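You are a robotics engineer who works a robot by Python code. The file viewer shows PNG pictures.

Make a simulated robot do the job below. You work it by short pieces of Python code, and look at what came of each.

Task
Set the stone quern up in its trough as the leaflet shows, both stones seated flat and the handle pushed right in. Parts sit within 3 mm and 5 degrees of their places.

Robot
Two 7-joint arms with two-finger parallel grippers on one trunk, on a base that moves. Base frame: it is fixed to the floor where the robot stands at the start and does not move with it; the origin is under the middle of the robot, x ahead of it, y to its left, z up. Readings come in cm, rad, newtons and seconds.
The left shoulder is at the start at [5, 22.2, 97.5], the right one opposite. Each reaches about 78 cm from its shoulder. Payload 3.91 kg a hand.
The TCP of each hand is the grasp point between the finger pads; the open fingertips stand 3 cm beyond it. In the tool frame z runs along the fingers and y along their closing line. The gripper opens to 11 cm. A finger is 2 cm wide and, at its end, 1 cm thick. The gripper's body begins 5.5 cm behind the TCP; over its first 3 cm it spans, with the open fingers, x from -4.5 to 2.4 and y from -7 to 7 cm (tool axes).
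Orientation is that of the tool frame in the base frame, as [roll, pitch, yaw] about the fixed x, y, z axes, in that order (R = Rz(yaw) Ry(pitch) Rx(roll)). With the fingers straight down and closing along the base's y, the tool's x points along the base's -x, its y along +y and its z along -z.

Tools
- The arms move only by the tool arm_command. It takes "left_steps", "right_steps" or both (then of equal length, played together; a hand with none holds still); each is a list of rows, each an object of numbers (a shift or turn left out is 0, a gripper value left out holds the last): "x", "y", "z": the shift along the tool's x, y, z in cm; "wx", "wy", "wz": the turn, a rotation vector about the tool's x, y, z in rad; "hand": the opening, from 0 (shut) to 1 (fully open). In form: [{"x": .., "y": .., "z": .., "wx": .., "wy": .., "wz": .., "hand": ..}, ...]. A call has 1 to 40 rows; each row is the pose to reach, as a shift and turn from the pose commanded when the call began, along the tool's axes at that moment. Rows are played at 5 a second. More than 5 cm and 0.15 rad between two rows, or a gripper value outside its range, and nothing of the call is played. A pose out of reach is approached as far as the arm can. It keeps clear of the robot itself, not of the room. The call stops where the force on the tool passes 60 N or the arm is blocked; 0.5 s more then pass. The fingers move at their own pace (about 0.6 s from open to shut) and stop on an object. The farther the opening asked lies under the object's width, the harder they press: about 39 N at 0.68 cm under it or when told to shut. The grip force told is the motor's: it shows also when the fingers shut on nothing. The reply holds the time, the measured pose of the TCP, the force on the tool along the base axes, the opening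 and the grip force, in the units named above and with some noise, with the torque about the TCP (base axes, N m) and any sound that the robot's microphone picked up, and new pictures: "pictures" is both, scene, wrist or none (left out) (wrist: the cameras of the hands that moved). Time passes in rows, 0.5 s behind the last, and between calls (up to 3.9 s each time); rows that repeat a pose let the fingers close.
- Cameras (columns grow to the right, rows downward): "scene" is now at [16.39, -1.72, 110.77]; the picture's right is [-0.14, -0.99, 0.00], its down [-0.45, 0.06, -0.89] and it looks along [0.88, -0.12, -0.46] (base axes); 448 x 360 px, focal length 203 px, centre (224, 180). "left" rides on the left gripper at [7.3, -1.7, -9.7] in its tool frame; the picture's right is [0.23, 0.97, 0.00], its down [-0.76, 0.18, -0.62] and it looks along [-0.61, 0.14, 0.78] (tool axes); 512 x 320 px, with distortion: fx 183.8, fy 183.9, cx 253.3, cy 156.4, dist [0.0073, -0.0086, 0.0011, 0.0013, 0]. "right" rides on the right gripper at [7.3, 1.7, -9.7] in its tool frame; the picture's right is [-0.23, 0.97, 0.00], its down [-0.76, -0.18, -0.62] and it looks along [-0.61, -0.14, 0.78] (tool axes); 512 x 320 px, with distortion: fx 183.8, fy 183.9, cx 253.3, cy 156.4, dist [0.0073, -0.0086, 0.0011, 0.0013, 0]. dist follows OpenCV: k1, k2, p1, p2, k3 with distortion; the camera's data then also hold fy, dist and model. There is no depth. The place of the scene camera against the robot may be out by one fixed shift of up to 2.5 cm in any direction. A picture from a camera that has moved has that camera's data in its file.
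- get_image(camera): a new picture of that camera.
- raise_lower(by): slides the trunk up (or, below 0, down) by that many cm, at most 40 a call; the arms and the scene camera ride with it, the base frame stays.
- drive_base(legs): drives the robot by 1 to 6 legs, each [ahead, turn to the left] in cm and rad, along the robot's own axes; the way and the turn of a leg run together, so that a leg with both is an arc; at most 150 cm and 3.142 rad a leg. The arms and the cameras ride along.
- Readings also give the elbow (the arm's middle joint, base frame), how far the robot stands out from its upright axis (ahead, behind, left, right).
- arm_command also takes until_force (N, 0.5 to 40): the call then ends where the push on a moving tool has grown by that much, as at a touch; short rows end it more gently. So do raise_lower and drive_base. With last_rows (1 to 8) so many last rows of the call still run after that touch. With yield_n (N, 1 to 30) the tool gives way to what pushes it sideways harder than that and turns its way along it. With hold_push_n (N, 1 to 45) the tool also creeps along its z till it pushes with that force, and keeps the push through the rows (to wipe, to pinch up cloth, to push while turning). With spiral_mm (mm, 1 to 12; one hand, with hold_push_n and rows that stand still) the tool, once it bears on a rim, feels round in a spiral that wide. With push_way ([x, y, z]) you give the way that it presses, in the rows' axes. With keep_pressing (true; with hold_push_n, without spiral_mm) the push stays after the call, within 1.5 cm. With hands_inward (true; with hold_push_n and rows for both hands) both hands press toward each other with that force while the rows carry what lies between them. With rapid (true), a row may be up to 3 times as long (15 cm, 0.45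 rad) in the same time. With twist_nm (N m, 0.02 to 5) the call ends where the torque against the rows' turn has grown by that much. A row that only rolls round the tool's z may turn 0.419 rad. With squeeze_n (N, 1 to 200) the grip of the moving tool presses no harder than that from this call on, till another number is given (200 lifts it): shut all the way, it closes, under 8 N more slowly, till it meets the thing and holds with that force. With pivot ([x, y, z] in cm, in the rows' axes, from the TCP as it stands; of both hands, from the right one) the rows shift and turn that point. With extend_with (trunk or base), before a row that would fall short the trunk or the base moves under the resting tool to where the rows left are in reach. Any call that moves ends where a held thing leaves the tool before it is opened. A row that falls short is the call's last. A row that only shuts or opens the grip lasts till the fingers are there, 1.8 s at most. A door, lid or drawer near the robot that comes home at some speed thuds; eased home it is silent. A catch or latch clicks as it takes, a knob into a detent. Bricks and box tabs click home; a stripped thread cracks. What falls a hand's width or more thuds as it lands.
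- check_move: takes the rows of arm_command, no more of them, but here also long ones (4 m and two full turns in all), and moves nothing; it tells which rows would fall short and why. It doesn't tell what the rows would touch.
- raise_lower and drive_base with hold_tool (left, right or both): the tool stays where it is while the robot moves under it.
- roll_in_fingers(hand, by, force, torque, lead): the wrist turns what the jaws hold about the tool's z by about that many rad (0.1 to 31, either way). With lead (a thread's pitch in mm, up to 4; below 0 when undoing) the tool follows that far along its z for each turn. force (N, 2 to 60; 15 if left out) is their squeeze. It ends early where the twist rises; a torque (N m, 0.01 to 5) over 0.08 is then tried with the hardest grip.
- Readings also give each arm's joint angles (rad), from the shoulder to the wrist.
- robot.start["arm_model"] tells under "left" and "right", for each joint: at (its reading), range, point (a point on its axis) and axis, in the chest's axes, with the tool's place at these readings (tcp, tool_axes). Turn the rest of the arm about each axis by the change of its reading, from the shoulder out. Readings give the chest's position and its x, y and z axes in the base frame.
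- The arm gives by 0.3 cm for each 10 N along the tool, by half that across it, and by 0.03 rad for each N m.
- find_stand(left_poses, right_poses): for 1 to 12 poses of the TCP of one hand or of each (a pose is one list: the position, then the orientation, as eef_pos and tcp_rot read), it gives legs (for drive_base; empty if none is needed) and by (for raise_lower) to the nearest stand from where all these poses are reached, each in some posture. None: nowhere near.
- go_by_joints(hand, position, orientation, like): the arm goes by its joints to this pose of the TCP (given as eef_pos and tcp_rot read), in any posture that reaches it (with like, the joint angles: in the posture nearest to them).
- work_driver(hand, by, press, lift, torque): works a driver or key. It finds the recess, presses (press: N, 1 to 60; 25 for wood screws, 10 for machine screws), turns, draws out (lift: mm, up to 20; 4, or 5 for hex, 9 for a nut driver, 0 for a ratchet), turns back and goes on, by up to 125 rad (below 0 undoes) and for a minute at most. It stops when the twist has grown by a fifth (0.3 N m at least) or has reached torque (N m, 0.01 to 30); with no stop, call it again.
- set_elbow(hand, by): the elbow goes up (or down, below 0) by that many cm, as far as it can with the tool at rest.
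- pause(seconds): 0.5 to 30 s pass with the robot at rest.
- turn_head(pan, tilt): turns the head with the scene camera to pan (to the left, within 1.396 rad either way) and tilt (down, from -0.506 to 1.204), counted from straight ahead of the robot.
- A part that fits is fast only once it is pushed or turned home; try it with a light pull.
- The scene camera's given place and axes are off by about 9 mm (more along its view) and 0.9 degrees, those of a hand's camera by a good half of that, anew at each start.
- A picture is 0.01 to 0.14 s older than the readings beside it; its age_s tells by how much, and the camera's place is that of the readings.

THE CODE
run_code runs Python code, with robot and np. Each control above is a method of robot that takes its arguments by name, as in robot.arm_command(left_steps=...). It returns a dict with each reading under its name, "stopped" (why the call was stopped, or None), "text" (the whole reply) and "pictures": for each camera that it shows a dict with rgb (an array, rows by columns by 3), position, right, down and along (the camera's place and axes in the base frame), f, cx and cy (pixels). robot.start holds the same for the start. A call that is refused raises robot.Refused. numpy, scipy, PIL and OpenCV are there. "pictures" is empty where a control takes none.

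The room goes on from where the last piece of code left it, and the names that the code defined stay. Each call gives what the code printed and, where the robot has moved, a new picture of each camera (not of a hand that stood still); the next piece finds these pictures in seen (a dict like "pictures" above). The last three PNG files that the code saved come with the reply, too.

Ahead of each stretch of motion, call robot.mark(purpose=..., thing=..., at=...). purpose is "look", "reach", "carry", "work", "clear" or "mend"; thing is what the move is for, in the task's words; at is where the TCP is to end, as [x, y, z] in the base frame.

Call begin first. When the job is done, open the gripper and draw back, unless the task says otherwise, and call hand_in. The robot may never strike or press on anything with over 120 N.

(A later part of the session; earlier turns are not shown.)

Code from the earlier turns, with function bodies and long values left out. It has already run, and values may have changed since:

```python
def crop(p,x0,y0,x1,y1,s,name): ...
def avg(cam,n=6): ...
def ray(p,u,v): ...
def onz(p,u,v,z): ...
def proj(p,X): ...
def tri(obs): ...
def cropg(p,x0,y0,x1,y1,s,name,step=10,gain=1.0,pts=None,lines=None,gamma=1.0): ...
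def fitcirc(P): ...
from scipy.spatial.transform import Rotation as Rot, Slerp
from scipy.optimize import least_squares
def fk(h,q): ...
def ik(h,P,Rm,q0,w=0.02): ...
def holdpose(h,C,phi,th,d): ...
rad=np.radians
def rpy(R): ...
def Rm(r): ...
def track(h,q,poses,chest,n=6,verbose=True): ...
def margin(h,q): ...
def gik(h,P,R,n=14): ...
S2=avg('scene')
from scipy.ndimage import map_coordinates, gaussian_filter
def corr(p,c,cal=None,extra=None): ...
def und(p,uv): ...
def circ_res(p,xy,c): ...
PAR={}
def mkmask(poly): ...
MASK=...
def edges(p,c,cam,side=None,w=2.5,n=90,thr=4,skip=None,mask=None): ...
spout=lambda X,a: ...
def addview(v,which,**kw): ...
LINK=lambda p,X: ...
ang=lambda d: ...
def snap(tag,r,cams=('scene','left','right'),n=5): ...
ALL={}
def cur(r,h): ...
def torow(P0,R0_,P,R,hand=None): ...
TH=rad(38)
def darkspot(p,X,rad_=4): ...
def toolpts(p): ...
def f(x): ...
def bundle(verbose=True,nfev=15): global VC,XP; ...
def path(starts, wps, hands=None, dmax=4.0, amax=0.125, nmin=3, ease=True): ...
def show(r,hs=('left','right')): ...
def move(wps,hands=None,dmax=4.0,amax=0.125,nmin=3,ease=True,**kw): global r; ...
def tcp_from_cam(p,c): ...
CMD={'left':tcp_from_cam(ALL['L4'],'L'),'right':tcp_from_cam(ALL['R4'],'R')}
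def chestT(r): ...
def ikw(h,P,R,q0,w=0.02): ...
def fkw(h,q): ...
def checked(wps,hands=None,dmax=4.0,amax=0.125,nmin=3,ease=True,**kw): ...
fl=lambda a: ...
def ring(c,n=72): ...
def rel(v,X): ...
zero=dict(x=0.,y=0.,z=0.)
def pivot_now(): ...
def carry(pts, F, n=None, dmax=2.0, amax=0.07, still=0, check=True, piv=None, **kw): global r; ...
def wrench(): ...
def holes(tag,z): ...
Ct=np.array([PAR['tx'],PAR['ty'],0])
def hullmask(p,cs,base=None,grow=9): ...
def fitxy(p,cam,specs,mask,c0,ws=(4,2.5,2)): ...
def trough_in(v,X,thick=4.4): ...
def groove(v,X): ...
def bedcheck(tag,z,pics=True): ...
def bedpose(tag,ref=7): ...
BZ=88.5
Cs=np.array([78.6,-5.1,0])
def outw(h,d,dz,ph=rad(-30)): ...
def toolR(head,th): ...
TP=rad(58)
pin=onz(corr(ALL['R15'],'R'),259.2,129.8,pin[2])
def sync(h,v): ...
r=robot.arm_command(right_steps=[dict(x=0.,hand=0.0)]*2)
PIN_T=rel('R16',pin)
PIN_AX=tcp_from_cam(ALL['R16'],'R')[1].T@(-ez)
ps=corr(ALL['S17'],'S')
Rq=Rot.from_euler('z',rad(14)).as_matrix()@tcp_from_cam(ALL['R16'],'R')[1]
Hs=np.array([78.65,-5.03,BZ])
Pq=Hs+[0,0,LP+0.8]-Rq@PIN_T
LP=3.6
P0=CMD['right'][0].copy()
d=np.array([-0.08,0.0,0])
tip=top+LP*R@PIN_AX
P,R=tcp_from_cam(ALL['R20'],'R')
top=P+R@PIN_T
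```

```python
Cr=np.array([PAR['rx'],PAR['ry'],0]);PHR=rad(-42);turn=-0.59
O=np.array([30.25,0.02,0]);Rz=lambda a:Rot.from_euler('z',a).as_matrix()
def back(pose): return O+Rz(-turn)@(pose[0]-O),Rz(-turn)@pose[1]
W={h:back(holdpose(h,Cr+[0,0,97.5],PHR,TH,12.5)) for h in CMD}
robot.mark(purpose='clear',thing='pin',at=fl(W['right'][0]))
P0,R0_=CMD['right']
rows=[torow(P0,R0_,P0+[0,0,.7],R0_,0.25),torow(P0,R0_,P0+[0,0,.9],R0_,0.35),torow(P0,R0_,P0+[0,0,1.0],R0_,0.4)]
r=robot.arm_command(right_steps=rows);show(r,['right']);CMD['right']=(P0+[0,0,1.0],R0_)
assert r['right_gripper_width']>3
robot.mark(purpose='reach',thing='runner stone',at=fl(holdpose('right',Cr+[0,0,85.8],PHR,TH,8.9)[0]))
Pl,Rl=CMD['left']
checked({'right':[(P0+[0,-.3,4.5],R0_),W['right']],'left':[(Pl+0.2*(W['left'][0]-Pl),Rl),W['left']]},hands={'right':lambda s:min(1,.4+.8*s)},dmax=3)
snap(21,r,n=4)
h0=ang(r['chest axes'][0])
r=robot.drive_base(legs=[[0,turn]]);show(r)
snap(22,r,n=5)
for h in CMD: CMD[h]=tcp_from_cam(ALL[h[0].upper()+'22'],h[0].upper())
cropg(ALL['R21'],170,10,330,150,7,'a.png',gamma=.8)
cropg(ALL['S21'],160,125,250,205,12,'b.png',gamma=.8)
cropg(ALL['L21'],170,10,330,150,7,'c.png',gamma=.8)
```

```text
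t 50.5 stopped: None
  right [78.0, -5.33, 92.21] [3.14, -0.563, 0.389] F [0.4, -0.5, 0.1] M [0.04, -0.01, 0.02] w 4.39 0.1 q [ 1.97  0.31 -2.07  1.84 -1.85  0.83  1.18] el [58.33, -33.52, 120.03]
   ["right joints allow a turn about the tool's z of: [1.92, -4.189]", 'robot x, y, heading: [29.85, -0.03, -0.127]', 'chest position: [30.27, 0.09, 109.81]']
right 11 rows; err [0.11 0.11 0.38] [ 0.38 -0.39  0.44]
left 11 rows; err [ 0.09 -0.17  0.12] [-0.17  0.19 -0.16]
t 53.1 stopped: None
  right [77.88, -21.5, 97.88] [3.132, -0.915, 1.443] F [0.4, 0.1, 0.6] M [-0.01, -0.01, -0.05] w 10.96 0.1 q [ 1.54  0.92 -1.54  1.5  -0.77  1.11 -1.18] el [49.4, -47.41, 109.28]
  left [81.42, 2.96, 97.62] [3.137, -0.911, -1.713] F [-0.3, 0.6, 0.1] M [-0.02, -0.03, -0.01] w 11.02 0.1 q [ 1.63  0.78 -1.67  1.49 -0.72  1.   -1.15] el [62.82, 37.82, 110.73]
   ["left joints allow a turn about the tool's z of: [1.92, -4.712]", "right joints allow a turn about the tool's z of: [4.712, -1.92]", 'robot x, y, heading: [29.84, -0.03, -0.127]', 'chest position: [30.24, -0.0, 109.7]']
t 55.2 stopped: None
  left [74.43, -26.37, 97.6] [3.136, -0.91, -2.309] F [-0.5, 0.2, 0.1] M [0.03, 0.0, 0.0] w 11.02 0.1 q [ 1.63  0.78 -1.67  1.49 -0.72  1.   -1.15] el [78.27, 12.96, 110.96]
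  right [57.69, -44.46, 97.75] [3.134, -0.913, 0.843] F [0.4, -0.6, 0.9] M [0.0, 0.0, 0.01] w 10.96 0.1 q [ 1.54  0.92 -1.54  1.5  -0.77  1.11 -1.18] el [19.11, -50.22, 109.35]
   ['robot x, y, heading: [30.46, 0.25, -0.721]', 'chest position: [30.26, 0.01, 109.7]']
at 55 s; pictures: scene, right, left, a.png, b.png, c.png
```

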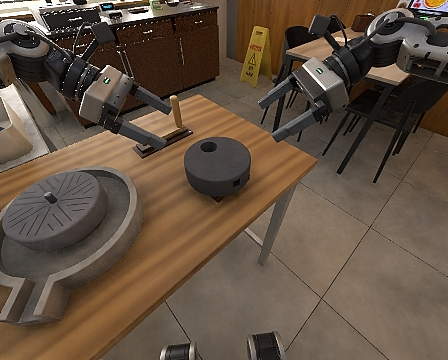

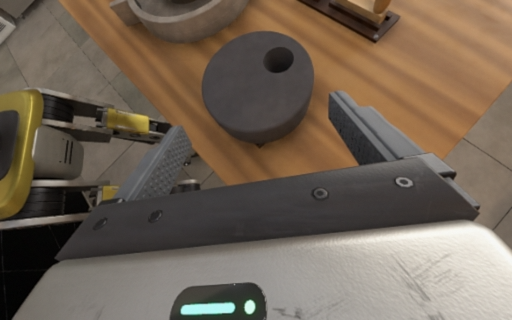

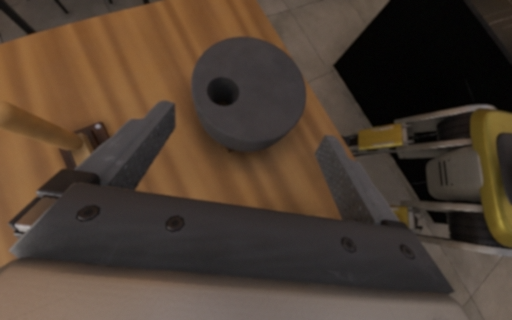

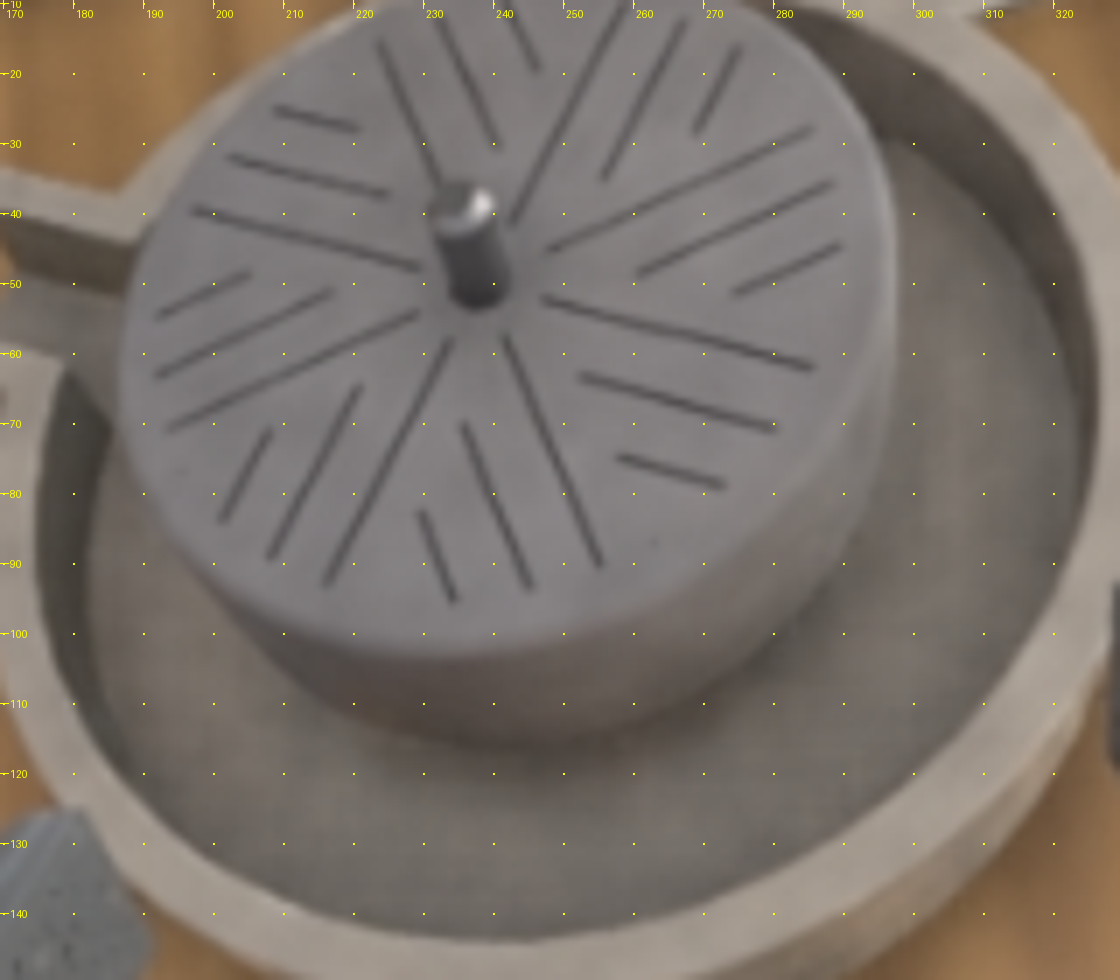

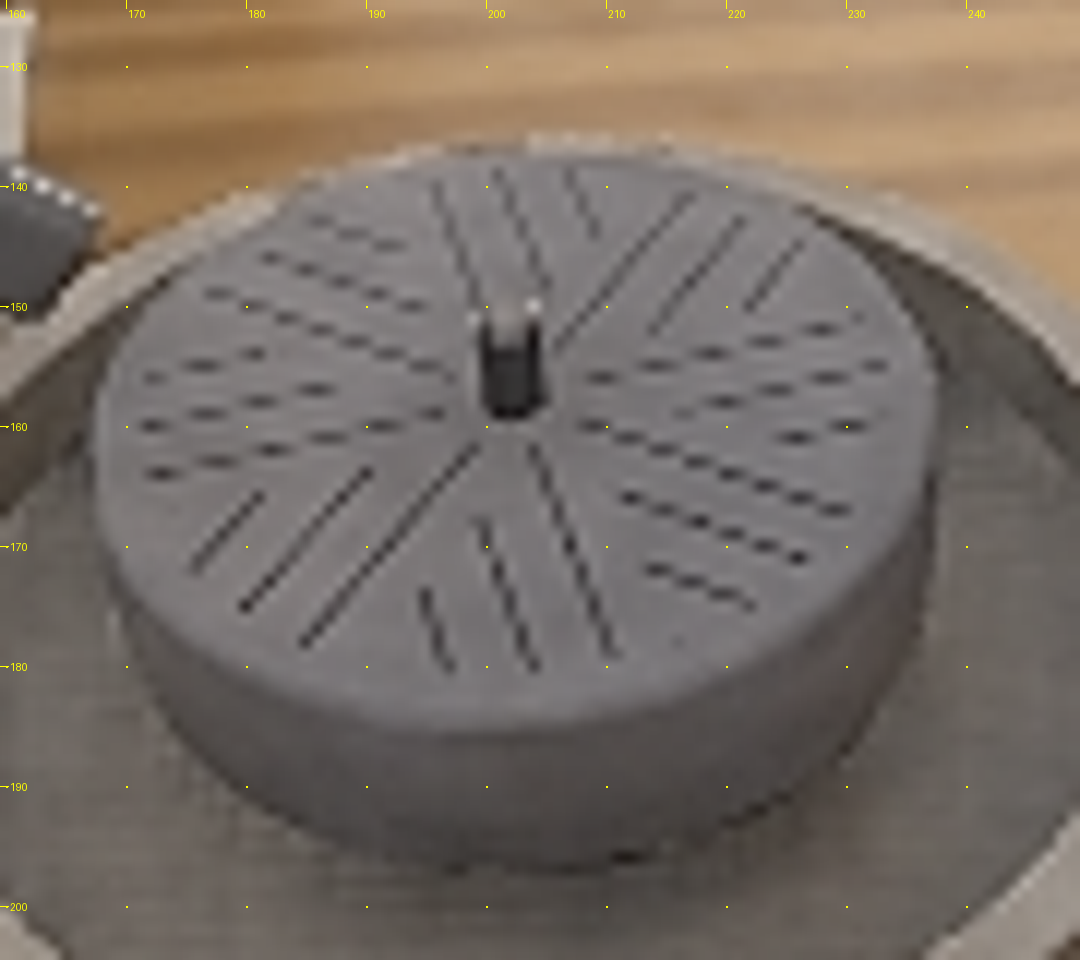

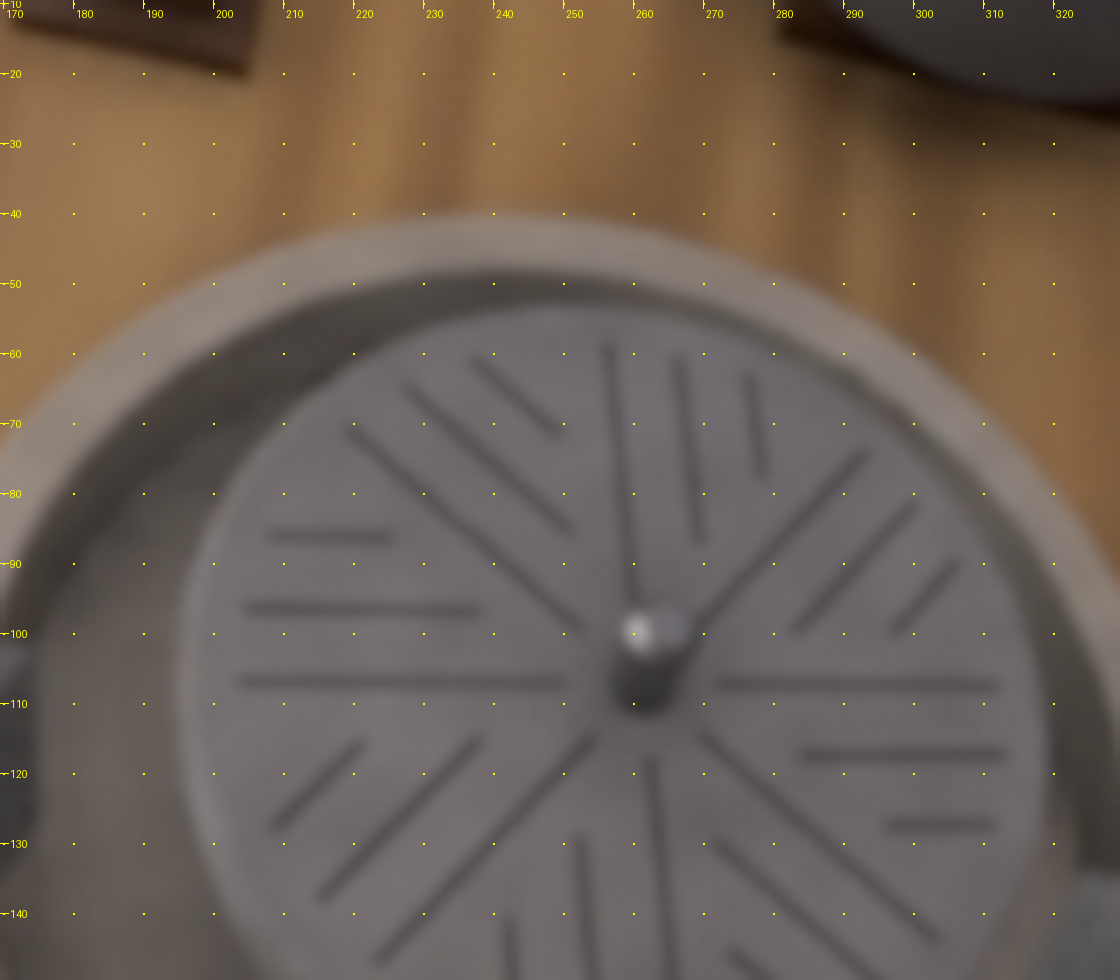

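```python
for v,uv in(('R21',(238,50.2)),('L21',(261.2,107.2)),('S21',(202.2,157.5))):
    p=corr(ALL[v],v[0]);x=onz(p,*uv,BZ);ct=trough_in(v,Hs)[0];print(v,x,ct,x[:2]-ct)
print(tri([(corr(ALL['R21'],'R'),235.5,38.5),(corr(ALL['L21'],'L'),263,99.5)]),tri([(corr(ALL['R21'],'R'),238,50.2),(corr(ALL['L21'],'L'),261.2,107.2)]))
def run_in(v,X):
    p=corr(ALL[v],v[0])
    return fitxy(p,v[0],[(X[2]-.15,PAR['rr'],'far',None),(X[2]-(PAR['rz']-PAR['rzb']),PAR['rrb'],'near',None)],MASK.get(v[0]),X)
def feed_in(v,F,rr=1.6):
    p=corr(ALL[v],v[0]);return fitxy(p,v[0],[(F[2],rr,None,None)],MASK.get(v[0]),F)
cs=[]
for v in('L22','R22','S22'):
    c,e,E=run_in(v,Cr+[0,0,PAR['rz']]);f_,e2,E2=feed_in(v,XP['feed']);cs.append(c)
    print(v,c,e,'feed',f_,e2,fitcirc([onz(corr(ALL[v],v[0]),*uv,PAR['rz']) for uv in E2]),ang(f_-c),np.linalg.norm(f_-c))
Cr=np.r_[(cs[0]+cs[1]+Cr[:2])/3,0];print(Cr)
assert np.linalg.norm(cs[0]-cs[1])<.5
zr=85.8
checked({h:[holdpose(h,Cr+[0,0,zr+1.8],PHR,TH,10.6),holdpose(h,Cr+[0,0,zr],PHR,TH,8.95)] for h in CMD},dmax=2.4)
snap(23,r,n=4)
for v in('L23','R23'):
    c,e,E=run_in(v,Cr+[0,0,PAR['rz']]);f_,e2,E2=feed_in(v,XP['feed'])
    print(v,c,e,'tool',rel(v,np.r_[c,PAR['rz']]),'feed',f_,e2,ang(f_-c),np.linalg.norm(f_-c))
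```

```text
R21 [78.59 -5.02 88.5 ] [78.63 -4.86] [-0.04 -0.16]
L21 [78.52 -5.22 88.5 ] [78.45 -5.46] [0.07 0.24]
S21 [78.9  -5.08 88.5 ] [78.92 -5.08] [-0.03 -0.  ]
(array([78.76, -5.15, 90.43]), [0.0, 0.0]) (array([78.57, -5.15, 88.63]), [0.02, 0.02])
L22 [ 65.83 -35.2 ] 0.24196373162176193 feed [ 70.15 -36.11] 0.45310177742570906 (array([ 70.18, -36.09]), np.float64(1.602039372983012)) -11.909628095407538 4.418087357056611
R22 [ 66.06 -34.97] 0.12208742515526542 feed [ 69.76 -36.35] 0.2676768044904072 (array([ 69.79, -36.32]), np.float64(1.6671720507531196)) -20.478821065343052 3.9425029785975103
S22 [ 66.78 -35.2 ] 0.12015854449702543 feed [ 70.26 -36.32] 0.4719688572184101 (array([ 70.7 , -36.25]), np.float64(1.9905998399461504)) -17.827502379994968 3.6560226195831427
[ 65.99 -35.09   0.  ]
left 6 rows; err [-0.06 -0.02 -0.08] [ 0.03  0.33 -0.18]
right 6 rows; err [-0.06 -0.06  0.07] [-0.28 -0.01 -0.12]
t 57.0 stopped: None
  left [71.91, -28.46, 85.72] [3.134, -0.911, -2.301] F [-0.5, 0.4, 0.8] M [-0.01, -0.01, -0.03] w 11.02 0.0 q [ 1.38  0.68 -1.69  1.43 -0.79  0.82 -1.28] el [77.92, 10.17, 105.09]
  right [59.94, -41.8, 85.87] [3.136, -0.904, 0.84] F [1.0, 0.4, 0.0] M [0.0, 0.03, -0.01] w 10.96 0.0 q [ 1.31  0.8  -1.58  1.44 -0.84  0.92 -1.31] el [22.16, -48.87, 104.03]
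   ["left joints allow a turn about the tool's z of: [1.92, -4.887]", "right joints allow a turn about the tool's z of: [4.887, -1.745]", 'robot x, y, heading: [30.46, 0.24, -0.721]', 'chest position: [30.24, -0.0, 109.7]']
L23 [ 65.94 -35.18] 0.2196185985802511 tool [ 6.57 -0.14  6.46] feed [ 70.04 -35.99] 0.40930187457318357 -11.200317472328491 4.174507845180493
Traceback (most recent call last):
  File "code38", line 20, in <module>
    c,e,E=run_in(v,Cr+[0,0,PAR['rz']]);f_,e2,E2=feed_in(v,XP['feed'])
                                                ~~~~~~~^^^^^^^^^^^^^^
  File "code38", line 9, in feed_in
    p=corr(ALL[v],v[0]);return fitxy(p,v[0],[(F[2],rr,None,None)],MASK.get(v[0]),F)
                               ~~~~~^^^^^^^^^^^^^^^^^^^^^^^^^^^^^^^^^^^^^^^^^^^^^^^
  File "code25", line 12, in fitxy
    s=least_squares(lambda c:np.concatenate([circ_res(p,und(p,e),(c[0],c[1],z,rr)) for z,rr,e in E]),c,loss='cauchy',f_scale=.5);c=s.x
  File "code25", line 12, in <lambda>
    s=least_squares(lambda c:np.concatenate([circ_res(p,und(p,e),(c[0],c[1],z,rr)) for z,rr,e in E]),c,loss='cauchy',f_scale=.5);c=s.x
                             ~~~~~~~~~~~~~~^^^^^^^^^^^^^^^^^^^^^^^^^^^^^^^^^^^^^^^^^^^^^^^^^^^^^^^^^
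ValueError: need at least one array to concatenate
at 57 s; pictures: scene, right, left
```

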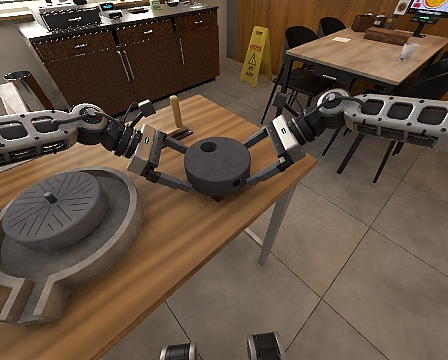

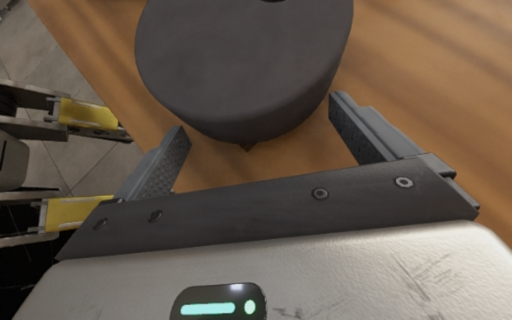

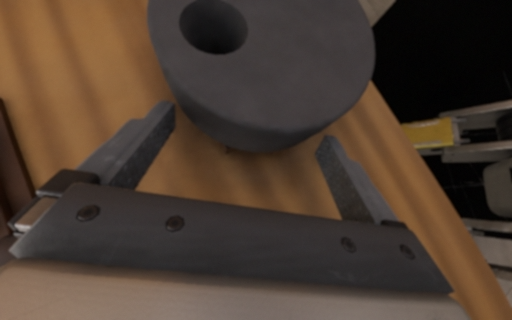

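```python
for v in('L22','R22','S22','S2','L23','R23'):
    if v=='S2': ALL['S2']=S2
    c,e,E=run_in(v,Cr+[0,0,PAR['rz']]);print(v,c,e,len(E),'tool',rel(v,np.r_[c,PAR['rz']]) if v[0]!='S' else '')
    if v!='R23':
        f_,e2,E2=feed_in(v,XP['feed'],1.8);print('   feed',f_,e2,fitcirc([onz(corr(ALL[v],v[0]),*uv,PAR['rz']) for uv in E2]),ang(f_-c),np.linalg.norm(f_-c));E=np.r_[E,E2]
    if v in('L23','R23'): cropg(ALL[v],110,0,400,170,4,v[0]+'.png',step=0,pts=E,gamma=.6)
```

```text
L22 [ 65.83 -35.2 ] 0.2419614954321347 158 tool [-0.81  0.18 16.16]
   feed [ 69.9  -36.11] 0.32747018237213904 (array([ 69.72, -36.23]), np.float64(1.9805832191838466)) -12.601416718179733 4.172169618375365
R22 [ 66.06 -34.97] 0.12209037180079853 157 tool [-0.65 -0.21 16.48]
   feed [ 69.85 -36.16] 0.3780046305646241 (array([ 69.98, -35.95]), np.float64(2.0089172850473442)) -17.453753636629802 3.9710028284570003
S22 [ 66.78 -35.2 ] 0.12010145132707126 165 tool 
   feed [ 70.59 -36.33] 0.4712294974498771 (array([ 70.73, -36.24]), np.float64(2.0119754692214515)) -16.523422181205003 3.9686730905083816
S2 [ 66.22 -35.14] 0.09022676508782213 166 tool 
   feed [ 69.89 -36.29] 0.49147424175418153 (array([ 70.09, -36.17]), np.float64(2.0235508001710056)) -17.340955784223034 3.8452517094055225
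L23 [ 65.94 -35.18] 0.2196185985802511 46 tool [ 6.57 -0.14  6.46]
   feed [ 69.92 -36.18] 0.3635518350003588 (array([ 69.67, -36.32]), np.float64(2.0605289184939073)) -14.061203466453607 4.103612774226601
R23 [ 66.09 -35.11] 0.1733901794333346 77 tool [ 6.56 -0.03  6.33]
at 57 s; pictures: L.png, R.png
```

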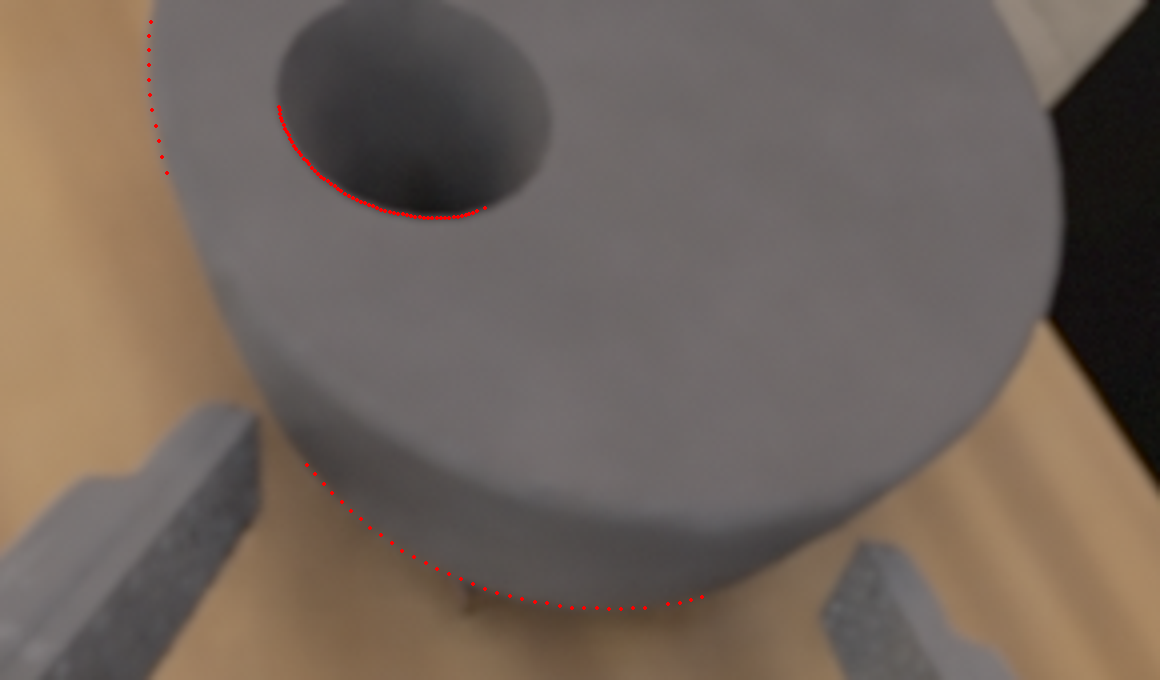

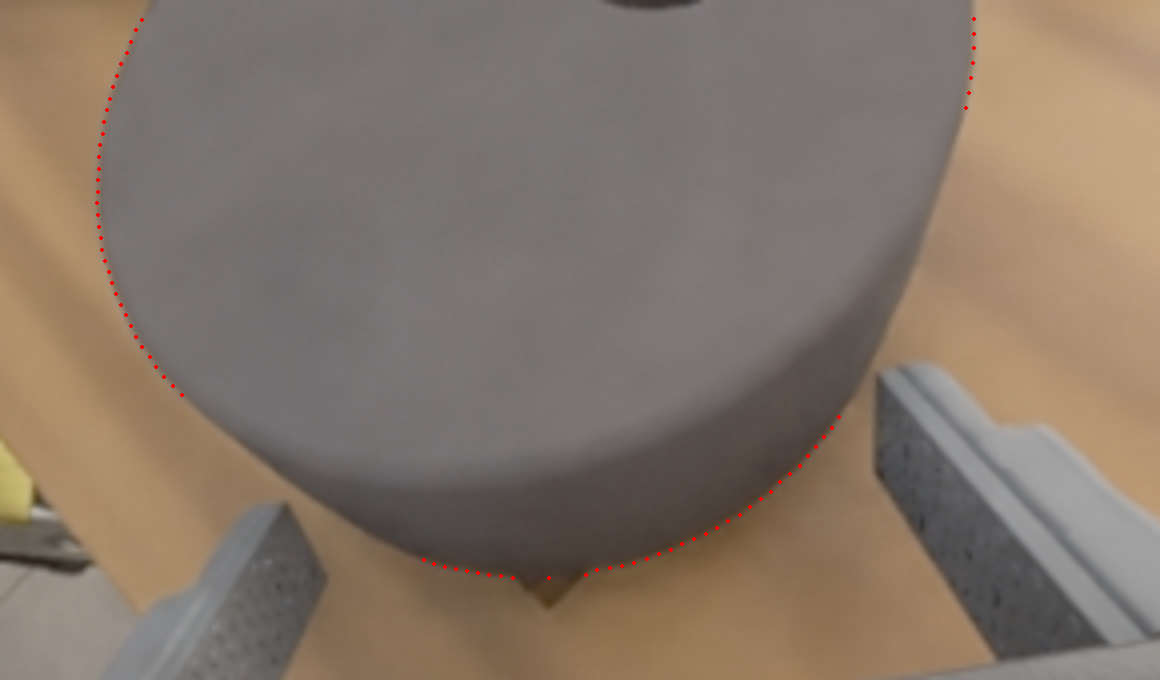

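```python
robot.mark(purpose='carry',thing='runner stone',at=fl(holdpose('right',Cs+[0,0,92.8],rad(23),TH,8.4)[0]))
r=robot.arm_command(left_steps=[zero]*8,right_steps=[zero]*8,hold_push_n=35,hands_inward=True,pivot=pivot_now())
show(r);wrench();snap(24,r,n=4)
assert not r['stopped'] and all(np.linalg.norm(r[h+'_contact_force'][:2])>27 and np.linalg.norm(r[h+'_ft_torque'])<1.0 for h in CMD)
carry([((0,0,11.2),0)],35,dmax=1.6,still=1)
snap(25,r,n=4)
```

```text
t 58.8 stopped: None
  left [71.55, -28.8, 85.84] [3.133, -0.885, -2.3] F [20.2, 31.2, 1.8] M [0.3, -0.16, -0.39] w 11.03 0.4 q [ 1.4   0.65 -1.7   1.42 -0.81  0.82 -1.24] el [78.03, 9.46, 105.28]
  right [60.32, -41.41, 85.97] [3.142, -0.881, 0.84] F [-26.0, -22.5, 2.0] M [-0.13, 0.29, 0.43] w 11.01 1.6 q [ 1.32  0.78 -1.59  1.44 -0.87  0.92 -1.27] el [22.61, -48.94, 104.21]
   ["left joints allow a turn about the tool's z of: [1.92, -4.887]", "right joints allow a turn about the tool's z of: [4.887, -1.92]", 'robot x, y, heading: [30.46, 0.25, -0.721]', 'chest position: [30.16, 0.12, 109.69]']
mid [ 65.94 -35.1   85.91] gap 16.89 phi -41.7 sumF [-5.8  8.7  3.8] T [0.19 0.11 0.14]
t 61.2 stopped: None
  left [71.82, -29.07, 96.1] [3.124, -0.867, -2.287] F [22.4, 25.6, -11.2] M [0.55, -0.5, -0.1] w 11.03 0.3 q [ 1.61  0.69 -1.66  1.5  -0.82  0.94 -1.03] el [78.54, 10.46, 110.42]
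  right [60.59, -41.74, 96.4] [-3.13, -0.864, 0.817] F [-23.7, -25.7, -10.4] M [-0.5, 0.45, 0.05] w 11.01 1.8 q [ 1.52  0.82 -1.54  1.52 -0.88  1.04 -1.05] el [21.75, -49.58, 109.16]
   ["left joints allow a turn about the tool's z of: [2.094, -4.712]", "right joints allow a turn about the tool's z of: [4.712, -2.094]", 'robot x, y, heading: [30.46, 0.24, -0.721]', 'chest position: [30.34, -0.07, 109.75]']
mid [ 66.2  -35.41  96.25] gap 16.93 phi -41.6 sumF [ -1.3  -0.1 -21.6] T [ 0.08 -0.07 -0.09]
at 61 s; pictures: scene, right, left
```

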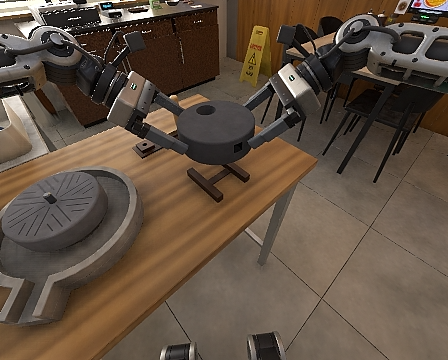

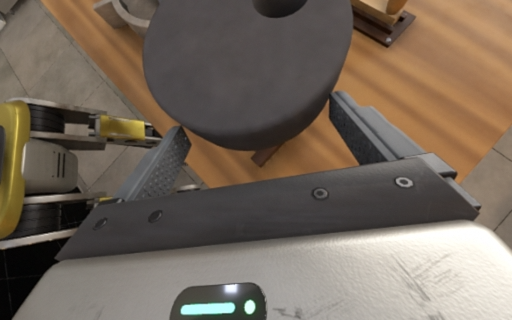

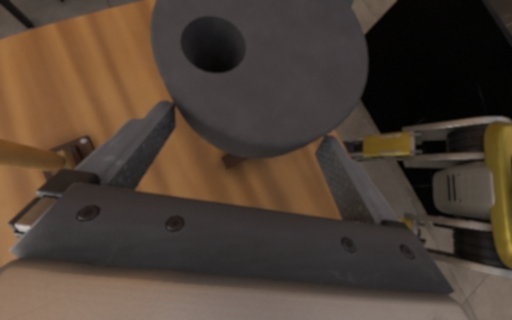

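```python
HB=PAR['rz']-PAR['rzb']
def local(p,x):
    R=(Rot.from_rotvec([x[3],x[4],0])*Rot.from_euler('z',x[5])).as_matrix()
    q=dict(p);q['position']=R.T@(p['position']-x[:3])
    for k in('right','down','along'): q[k]=R.T@p[k]
    return q
RC=[((0,0,-.15,7.73),'far',180),((0,0,-HB,7.73),'near',180),((4.0,0,0,2.0),None,60)]
def runpose(vs,x0,ws=(9,5,3,2),pic=False,free=None):
    x=np.array(x0,float);ps=[corr(ALL[v],v[0]) for v in vs];free=list(range(6)) if free is None else free
    for w in ws:
        E=[(p,c,edges(local(p,x),c,v[0],side,w=w if v[0]!='S' else min(w,3),n=n,thr=4),v) for v,p in zip(vs,ps) for c,side,n in RC];E=[e for e in E if len(e[2])]
        U=[und(p,e) for p,c,e,v in E]
        def f(y):
            xx=x.copy();xx[free]=y;return np.concatenate([circ_res(local(p,xx),u,c) for (p,c,e,v),u in zip(E,U)])
        s=least_squares(f,x[free],loss='cauchy',f_scale=max(.5,w/4));x[free]=s.x
    print(vs,x[:3],'tilt/yaw',np.degrees(x[3:]),'res %.2f'%np.median(abs(s.fun)),[len(e[2]) for e in E])
    if pic:
        for v in vs:
            pts=np.concatenate([e[2] for e in E if e[3]==v]);lo=np.maximum(pts.min(0).astype(int)-25,0);hi=pts.max(0).astype(int)+25
            cropg(ALL[v],lo[0],lo[1],hi[0],hi[1],max(2,1000//(hi[0]-lo[0])),v[0]+'.png',step=0,pts=pts,gamma=.6)
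    return x
def tips(tag,x):
    R=(Rot.from_rotvec([x[3],x[4],0])).as_matrix()
    for c in 'LR':
        P,Rt=tcp_from_cam(ALL[c+str(tag)],c)
        print(c,'tips',[(round(float(np.hypot(*q[:2])),2),round(float(q[2]),2)) for q in [R.T@(P+Rt@[.95,y,3]-x[:3]) for y in(-5.5,5.5)]])
x24=runpose(['L24','R24'],[66,-35.1,87.09,0,0,rad(-15)]);tips(24,x24)
x25=runpose(['L25','R25'],[66.3,-35.3,96.5,rad(-3),rad(3),rad(-15)],pic=True);tips(25,x25)
runpose(['S25'],x25+[.7,0,0,0,0,0],pic=True);
```

```text
['L24', 'R24'] [ 65.96 -34.85  87.2 ] tilt/yaw [ -2.82  -0.44 -16.73] res 0.43 [30, 27, 52, 17, 36]
L tips [(7.83, -2.57), (7.83, -2.08)]
R tips [(7.64, -2.57), (7.91, -2.98)]
['L25', 'R25'] [ 66.25 -35.39  96.63] tilt/yaw [ -1.29   0.96 -16.3 ] res 0.34 [60, 20, 60, 23, 35, 21]
L tips [(7.83, -1.55), (7.78, -1.39)]
R tips [(7.68, -1.59), (7.92, -1.71)]
['S25'] [ 67.13 -35.63  96.51] tilt/yaw [ -0.39   0.4  -14.54] res 0.09 [95, 64, 60]
at 61 s; pictures: L.png, R.png, S.png
```

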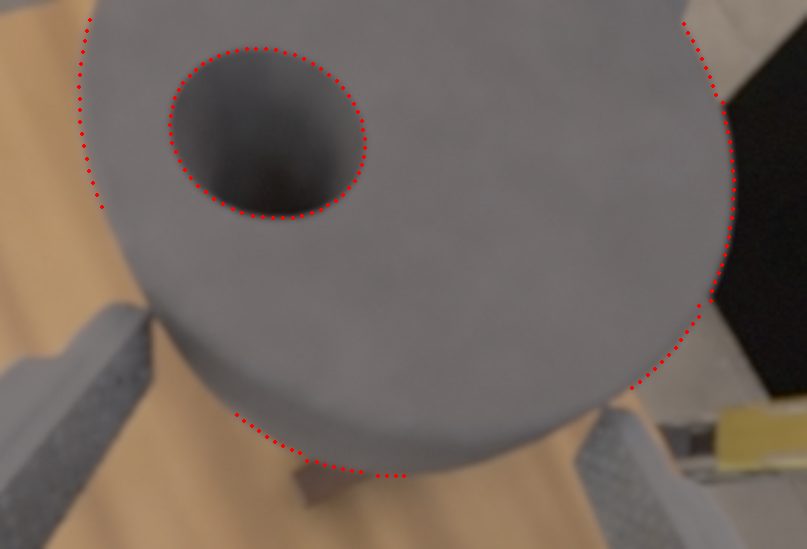

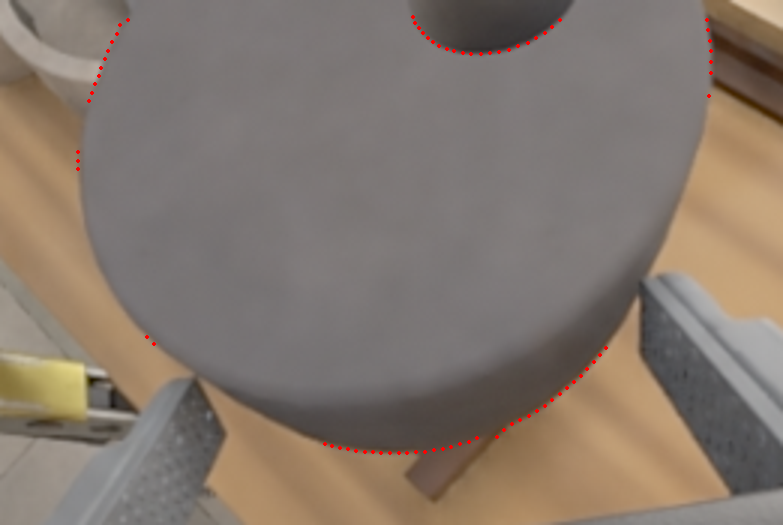

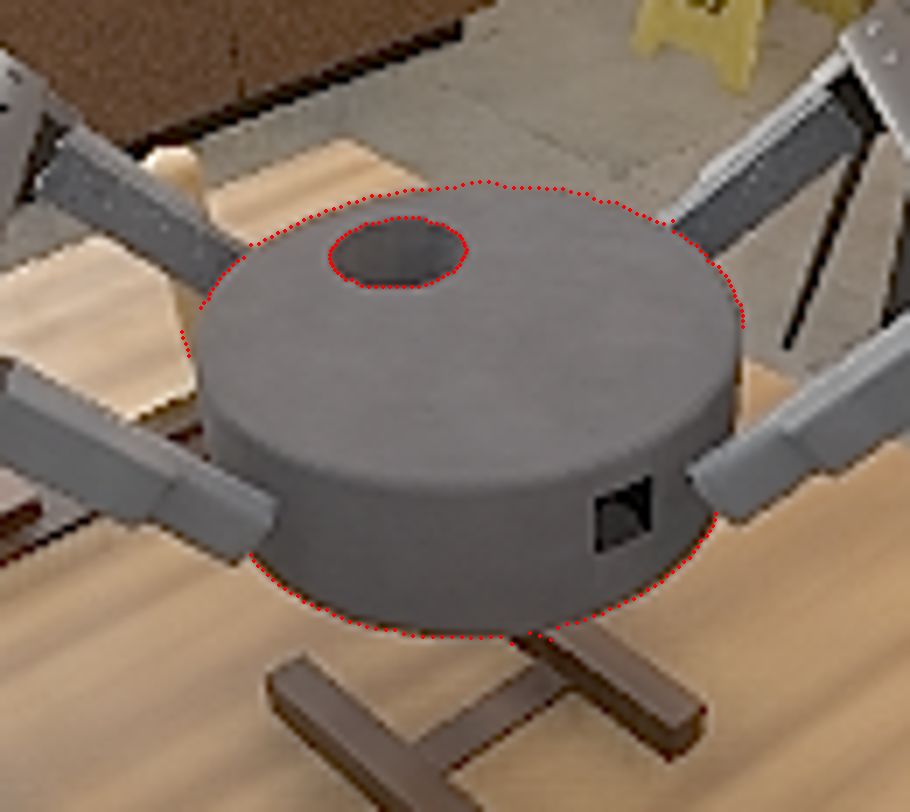

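```python
snap(26,r,n=4)
def feedpx(p):
    g=np.asarray(p['rgb'],float).mean(2);sub=g[5:95,172:262];thr=np.median(g[30:60,255:275])*0.88
    from scipy.ndimage import label
    lab,n=label(gaussian_filter(sub,1)<thr);m=lab==lab[42,42];yy,xx=np.nonzero(m);return round(xx.mean()+172,2),round(yy.mean()+5,2),int(m.sum())
print(feedpx(ALL['L25']),feedpx(seen['left']),feedpx(ALL['L26']))
x26=runpose(['L26','R26'],x25);tips(26,x26)
```

```text
(np.float64(212.64), np.float64(44.54), 3017) (np.float64(212.66), np.float64(44.55), 3025) (np.float64(212.63), np.float64(44.55), 3017)
['L26', 'R26'] [ 66.25 -35.38  96.63] tilt/yaw [ -1.34   0.97 -16.33] res 0.35 [58, 20, 60, 24, 35, 21]
L tips [(7.83, -1.54), (7.78, -1.38)]
R tips [(7.68, -1.59), (7.92, -1.72)]
at 61 s; pictures: none, as the robot has not moved
```

```python
rows={h+'_steps':[dict(zip('xyz',fl(CMD[h][1].T@[0,0,dz]))) for dz in(0,0,0,0.1,.35,.65,.8)] for h in CMD}
r=robot.arm_command(**rows,hold_push_n=44,hands_inward=True,pivot=pivot_now());show(r);wrench()
snap(27,r,n=4);print(feedpx(ALL['L27']))
x27=runpose(['L27','R27'],x26+[0,0,.8,0,0,0]);tips(27,x27)
```

```text
t 63.1 stopped: None
  left [71.89, -29.17, 96.92] [3.13, -0.857, -2.285] F [30.3, 33.1, -11.4] M [0.67, -0.54, -0.19] w 11.03 0.5 q [ 1.62  0.69 -1.66  1.5  -0.83  0.95 -1.  ] el [78.29, 10.34, 110.88]
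  right [60.79, -41.8, 97.12] [-3.132, -0.857, 0.821] F [-30.1, -32.5, -11.0] M [-0.67, 0.53, 0.25] w 11.01 2.2 q [ 1.54  0.81 -1.53  1.52 -0.88  1.06 -1.03] el [22.16, -49.46, 109.22]
   ["left joints allow a turn about the tool's z of: [2.094, -4.712]", "right joints allow a turn about the tool's z of: [4.712, -2.094]", 'robot x, y, heading: [30.46, 0.24, -0.721]', 'chest position: [30.34, -0.06, 109.75]']
mid [ 66.34 -35.48  97.02] gap 16.82 phi -41.3 sumF [  0.2   0.6 -22.4] T [ 0.04 -0.05 -0.11]
(np.float64(212.6), np.float64(44.42), 3045)
['L27', 'R27'] [ 66.33 -35.33  97.1 ] tilt/yaw [ -1.77   1.18 -17.33] res 0.35 [58, 18, 60, 36, 34, 21]
L tips [(7.83, -1.41), (7.79, -1.28)]
R tips [(7.76, -1.57), (8.0, -1.69)]
at 63 s; pictures: scene, right, left
```

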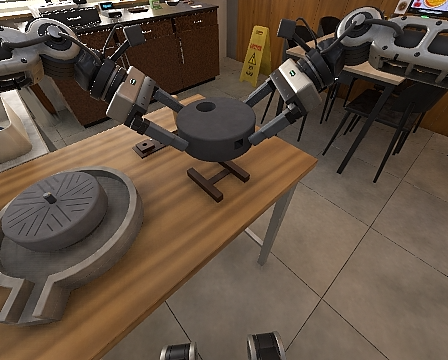

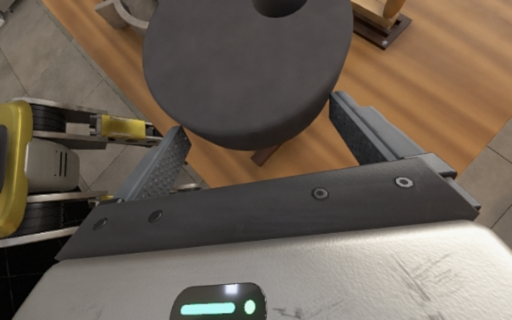

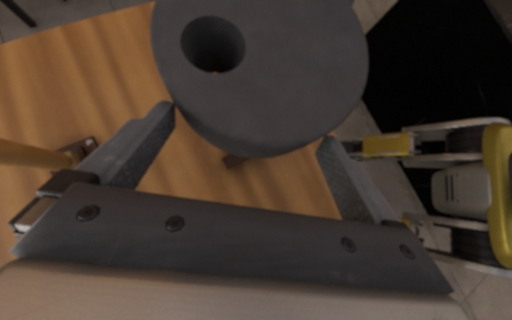

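```python
h0=ang(r['chest axes'][0])
r=robot.drive_base(legs=[[0,0.695]]);show(r);wrench()
dh=rad(ang(r['chest axes'][0])-h0);print(np.degrees(dh))
for h in CMD: CMD[h]=(cur(r,h)[0],Rz(dh)@CMD[h][1])
def runcheck(tag,x0,pic=False):
    snap(tag,r,n=5);print(feedpx(ALL['L%d'%tag]))
    x=runpose(['L%d'%tag,'R%d'%tag],x0);tips(tag,x);xs=runpose(['S%d'%tag],x)
    T=np.array([P+Rt@[.95,y,3] for P,Rt in[tcp_from_cam(ALL[c+str(tag)],c) for c in 'LR'] for y in(-5.5,5.5)]);m=T.mean(0)
    a=np.linalg.lstsq(T[:,:2]-m[:2],T[:,2]-m[2],rcond=None)[0];print('tip mid',m,'tilt',np.degrees([a[1],-a[0]]))
    for c in 'LRS':
        v=c+str(tag);xx=xs if c=='S' else x
        p=corr(ALL[v],c);mk=hullmask(p,[(xx[0],xx[1],xx[2],7.9),(xx[0],xx[1],xx[2]-5.5,7.9),(Hs[0],Hs[1],BZ,7.9),(Hs[0],Hs[1],BZ-4.4,7.9)],MASK.get(c))
        ct,e,E=fitxy(p,c,[(PAR['tz'],PAR['tro'],None,spout),(PAR['tz'],PAR['tri'],None,spout)],mk,Ct)
        print(v,'trough',ct,'res %.2f'%e,len(E),'off',xx[:2]-ct)
        if pic: cropg(ALL[v],90,0 if c!='S' else 60,420 if c!='S' else 330,240 if c!='S' else 260,4,c+'.png',step=0,pts=E,gamma=.7)
    return x,xs,m
x0=np.r_[O+Rz(dh)@(x27[:3]-O),0,0,x27[5]+dh]
x,xs,m=runcheck(28,x0)
```

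```text
t 71.6 stopped: None
  left [80.97, 4.13, 96.87] [3.131, -0.857, -1.591] F [1.5, 44.5, -12.3] M [0.85, 0.01, -0.2] w 11.03 0.7 q [ 1.62  0.69 -1.66  1.5  -0.83  0.95 -1.01] el [60.77, 38.81, 110.59]
  right [80.31, -12.58, 97.17] [-3.134, -0.86, 1.515] F [-2.1, -43.4, -9.6] M [-0.83, 0.02, 0.27] w 11.01 2.0 q [ 1.54  0.82 -1.53  1.52 -0.88  1.06 -1.03] el [55.75, -43.2, 109.21]
   ['robot x, y, heading: [29.94, 0.1, -0.027]', 'chest position: [30.18, 0.03, 109.8]']
mid [80.64 -4.22 97.02] gap 16.73 phi -2.3 sumF [ -0.6   1.1 -21.9] T [-0.07  0.03  0.06]
39.79813338948529
(np.float64(212.3), np.float64(44.28), 3090)
['L28', 'R28'] [80.62 -4.04 97.36] tilt/yaw [-2.84 -0.74 22.68] res 0.35 [58, 15, 60, 27, 33, 21]
L tips [(7.81, -1.5), (7.72, -1.27)]
R tips [(7.64, -1.65), (7.82, -1.88)]
['S28'] [80.9  -4.22 97.26] tilt/yaw [-1.21 -0.43 25.12] res 0.11 [95, 64, 60]
tip mid [80.68 -4.09 95.79] tilt [-0.81  0.41]
L28 trough [78.61 -5.12] res 0.14 68 off [2.   1.07]
R28 trough [78.63 -4.83] res 0.10 19 off [1.99 0.78]
S28 trough [78.85 -5.07] res 0.14 205 off [2.05 0.85]
at 72 s; pictures: scene, right, left
```

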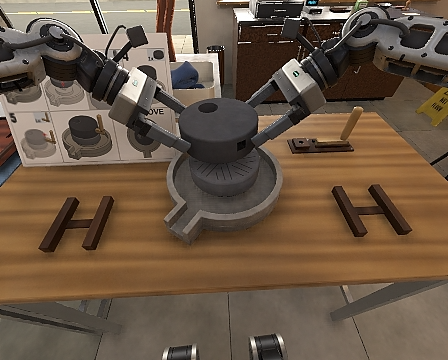

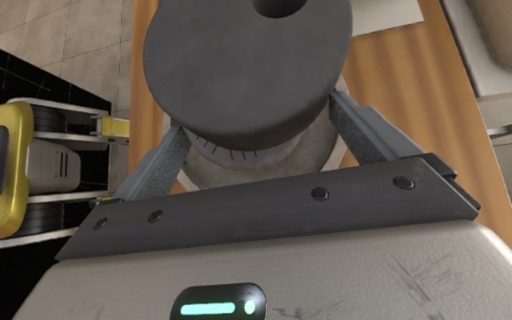

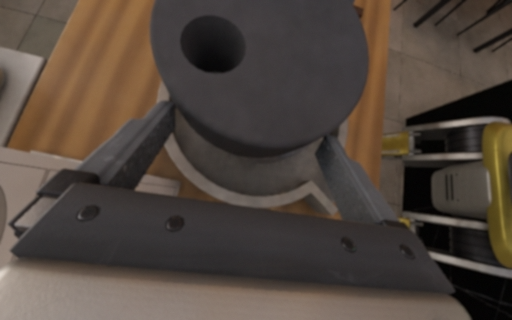

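```python
for v in('S22','S23','S24'): runpose([v],[66.8,-35.2,87.09,0,0,rad(-15)])
def pivot_now(deep=2.05):
    Pl,_=cur(r,'left');Pr,_=cur(r,'right');u=(Pl-Pr)*[1,1,0];u/=np.linalg.norm(u)
    return fl(CMD['right'][1].T@(u*(8.4-deep)-[0,0,1.9]))
w=(Rot.from_rotvec(rad(2.3)*np.array([np.cos(rad(23)),np.sin(rad(23)),0]))*Rot.from_euler('z',rad(25.3))).as_rotvec()
carry([((-2.03,-0.9,-0.4),w)],44,amax=0.06,still=1)
x,xs,m=runcheck(29,[78.65,-5.0,96.8,0,0,rad(49)])
```

```text
['S22'] [ 66.72 -35.17  87.17] tilt/yaw [  0.34  -0.28 -14.06] res 0.12 [100, 66, 60]
['S23'] [ 66.66 -35.18  87.22] tilt/yaw [  0.5   -0.15 -13.92] res 0.13 [99, 67, 60]
['S24'] [ 66.63 -35.14  87.29] tilt/yaw [  0.76  -0.11 -14.  ] res 0.12 [100, 58, 60]
t 74.3 stopped: None
  left [75.15, 2.29, 96.19] [3.119, -0.796, -1.153] F [-16.1, 41.5, -14.3] M [0.96, 0.38, -0.22] w 11.04 0.5 q [ 2.02  0.71 -2.12  2.01 -1.39  0.42  0.07] el [58.38, 39.43, 119.17]
  right [81.63, -13.21, 96.7] [-3.121, -0.905, 1.938] F [16.0, -42.4, -7.7] M [-0.64, -0.26, 0.46] w 11.01 2.0 q [ 1.49  0.57 -1.45  1.04 -0.77  1.55 -1.5 ] el [60.23, -37.4, 107.69]
   ["left joints allow a turn about the tool's z of: [3.142, -4.887]", "right joints allow a turn about the tool's z of: [4.887, -1.571]", 'robot x, y, heading: [29.94, 0.1, -0.029]', 'chest position: [30.17, 0.02, 109.8]']
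mid [78.39 -5.46 96.44] gap 16.81 phi 22.7 sumF [ -0.1  -0.9 -22. ] T [ 0.02 -0.01  0.01]
(np.float64(211.56), np.float64(42.29), 3596)
['L29', 'R29'] [78.34 -5.16 96.79] tilt/yaw [-4.29 -2.03 47.37] res 0.33 [57, 60, 48, 37, 26]
L tips [(7.79, -1.47), (7.71, -1.29)]
R tips [(7.82, -1.58), (7.84, -1.77)]
['S29'] [78.56 -5.38 96.72] tilt/yaw [-3.3  -1.37 50.22] res 0.12 [98, 46, 60]
tip mid [78.39 -5.34 95.27] tilt [-3.24 -0.54]
L29 trough [78.76 -5.03] res 0.20 74 off [-0.42 -0.14]
R29 trough [78.58 -4.92] res 0.16 46 off [-0.24 -0.25]
S29 trough [78.84 -5.1 ] res 0.14 194 off [-0.29 -0.28]
at 74 s; pictures: scene, right, left
```

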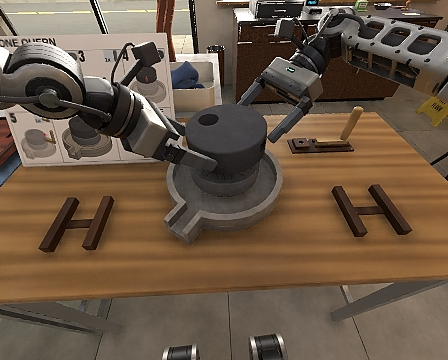

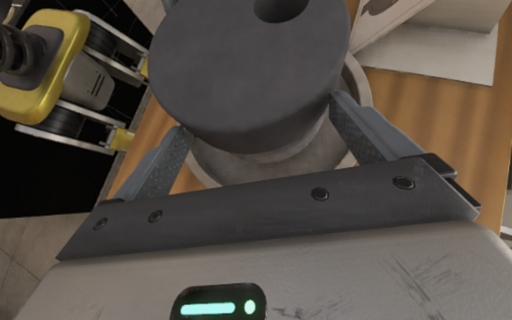

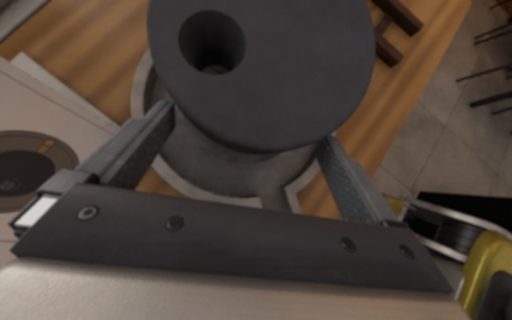

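```python
carry([((0.25,0.34,-0.35),rad(2.5)*np.array([np.cos(rad(19)),np.sin(rad(19)),0]))],44,n=3,still=1)
x,xs,m=runcheck(30,[78.65,-5.0,96.4,0,0,rad(49)])
```

```text
t 75.4 stopped: None
  left [75.49, 2.55, 96.29] [3.126, -0.756, -1.156] F [-16.3, 40.3, -12.4] M [0.96, 0.39, -0.1] w 11.04 0.6 q [ 2.03  0.7  -2.1   1.99 -1.35  0.48  0.04] el [58.36, 39.24, 119.59]
  right [81.89, -12.97, 96.06] [-3.125, -0.948, 1.94] F [16.7, -41.1, -9.1] M [-0.66, -0.25, 0.13] w 11.01 2.2 q [ 1.46  0.55 -1.44  1.   -0.74  1.56 -1.54] el [60.46, -36.92, 107.15]
   ["left joints allow a turn about the tool's z of: [3.142, -4.538]", "right joints allow a turn about the tool's z of: [4.887, -1.571]", 'robot x, y, heading: [29.94, 0.1, -0.029]', 'chest position: [30.16, -0.0, 109.81]']
mid [78.69 -5.21 96.18] gap 16.79 phi 22.4 sumF [  0.4  -0.8 -21.5] T [-0.05 -0.   -0.01]
(np.float64(211.7), np.float64(42.42), 3550)
['L30', 'R30'] [78.78 -4.94 96.62] tilt/yaw [-0.89 -0.13 50.45] res 0.44 [56, 60, 40, 27, 15]
L tips [(7.85, -1.62), (7.83, -1.53)]
R tips [(7.89, -1.54), (7.68, -1.61)]
['S30'] [78.91 -5.16 96.45] tilt/yaw [-0.32 -0.48 50.33] res 0.16 [96, 49, 60]
tip mid [78.65 -4.98 95.04] tilt [-1.05  0.24]
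L30 trough [78.69 -4.95] res 0.17 72 off [0.08 0.01]
R30 trough [78.54 -4.99] res 0.20 33 off [0.24 0.05]
S30 trough [78.83 -5.13] res 0.15 199 off [ 0.09 -0.04]
at 75 s; pictures: scene, right, left
```

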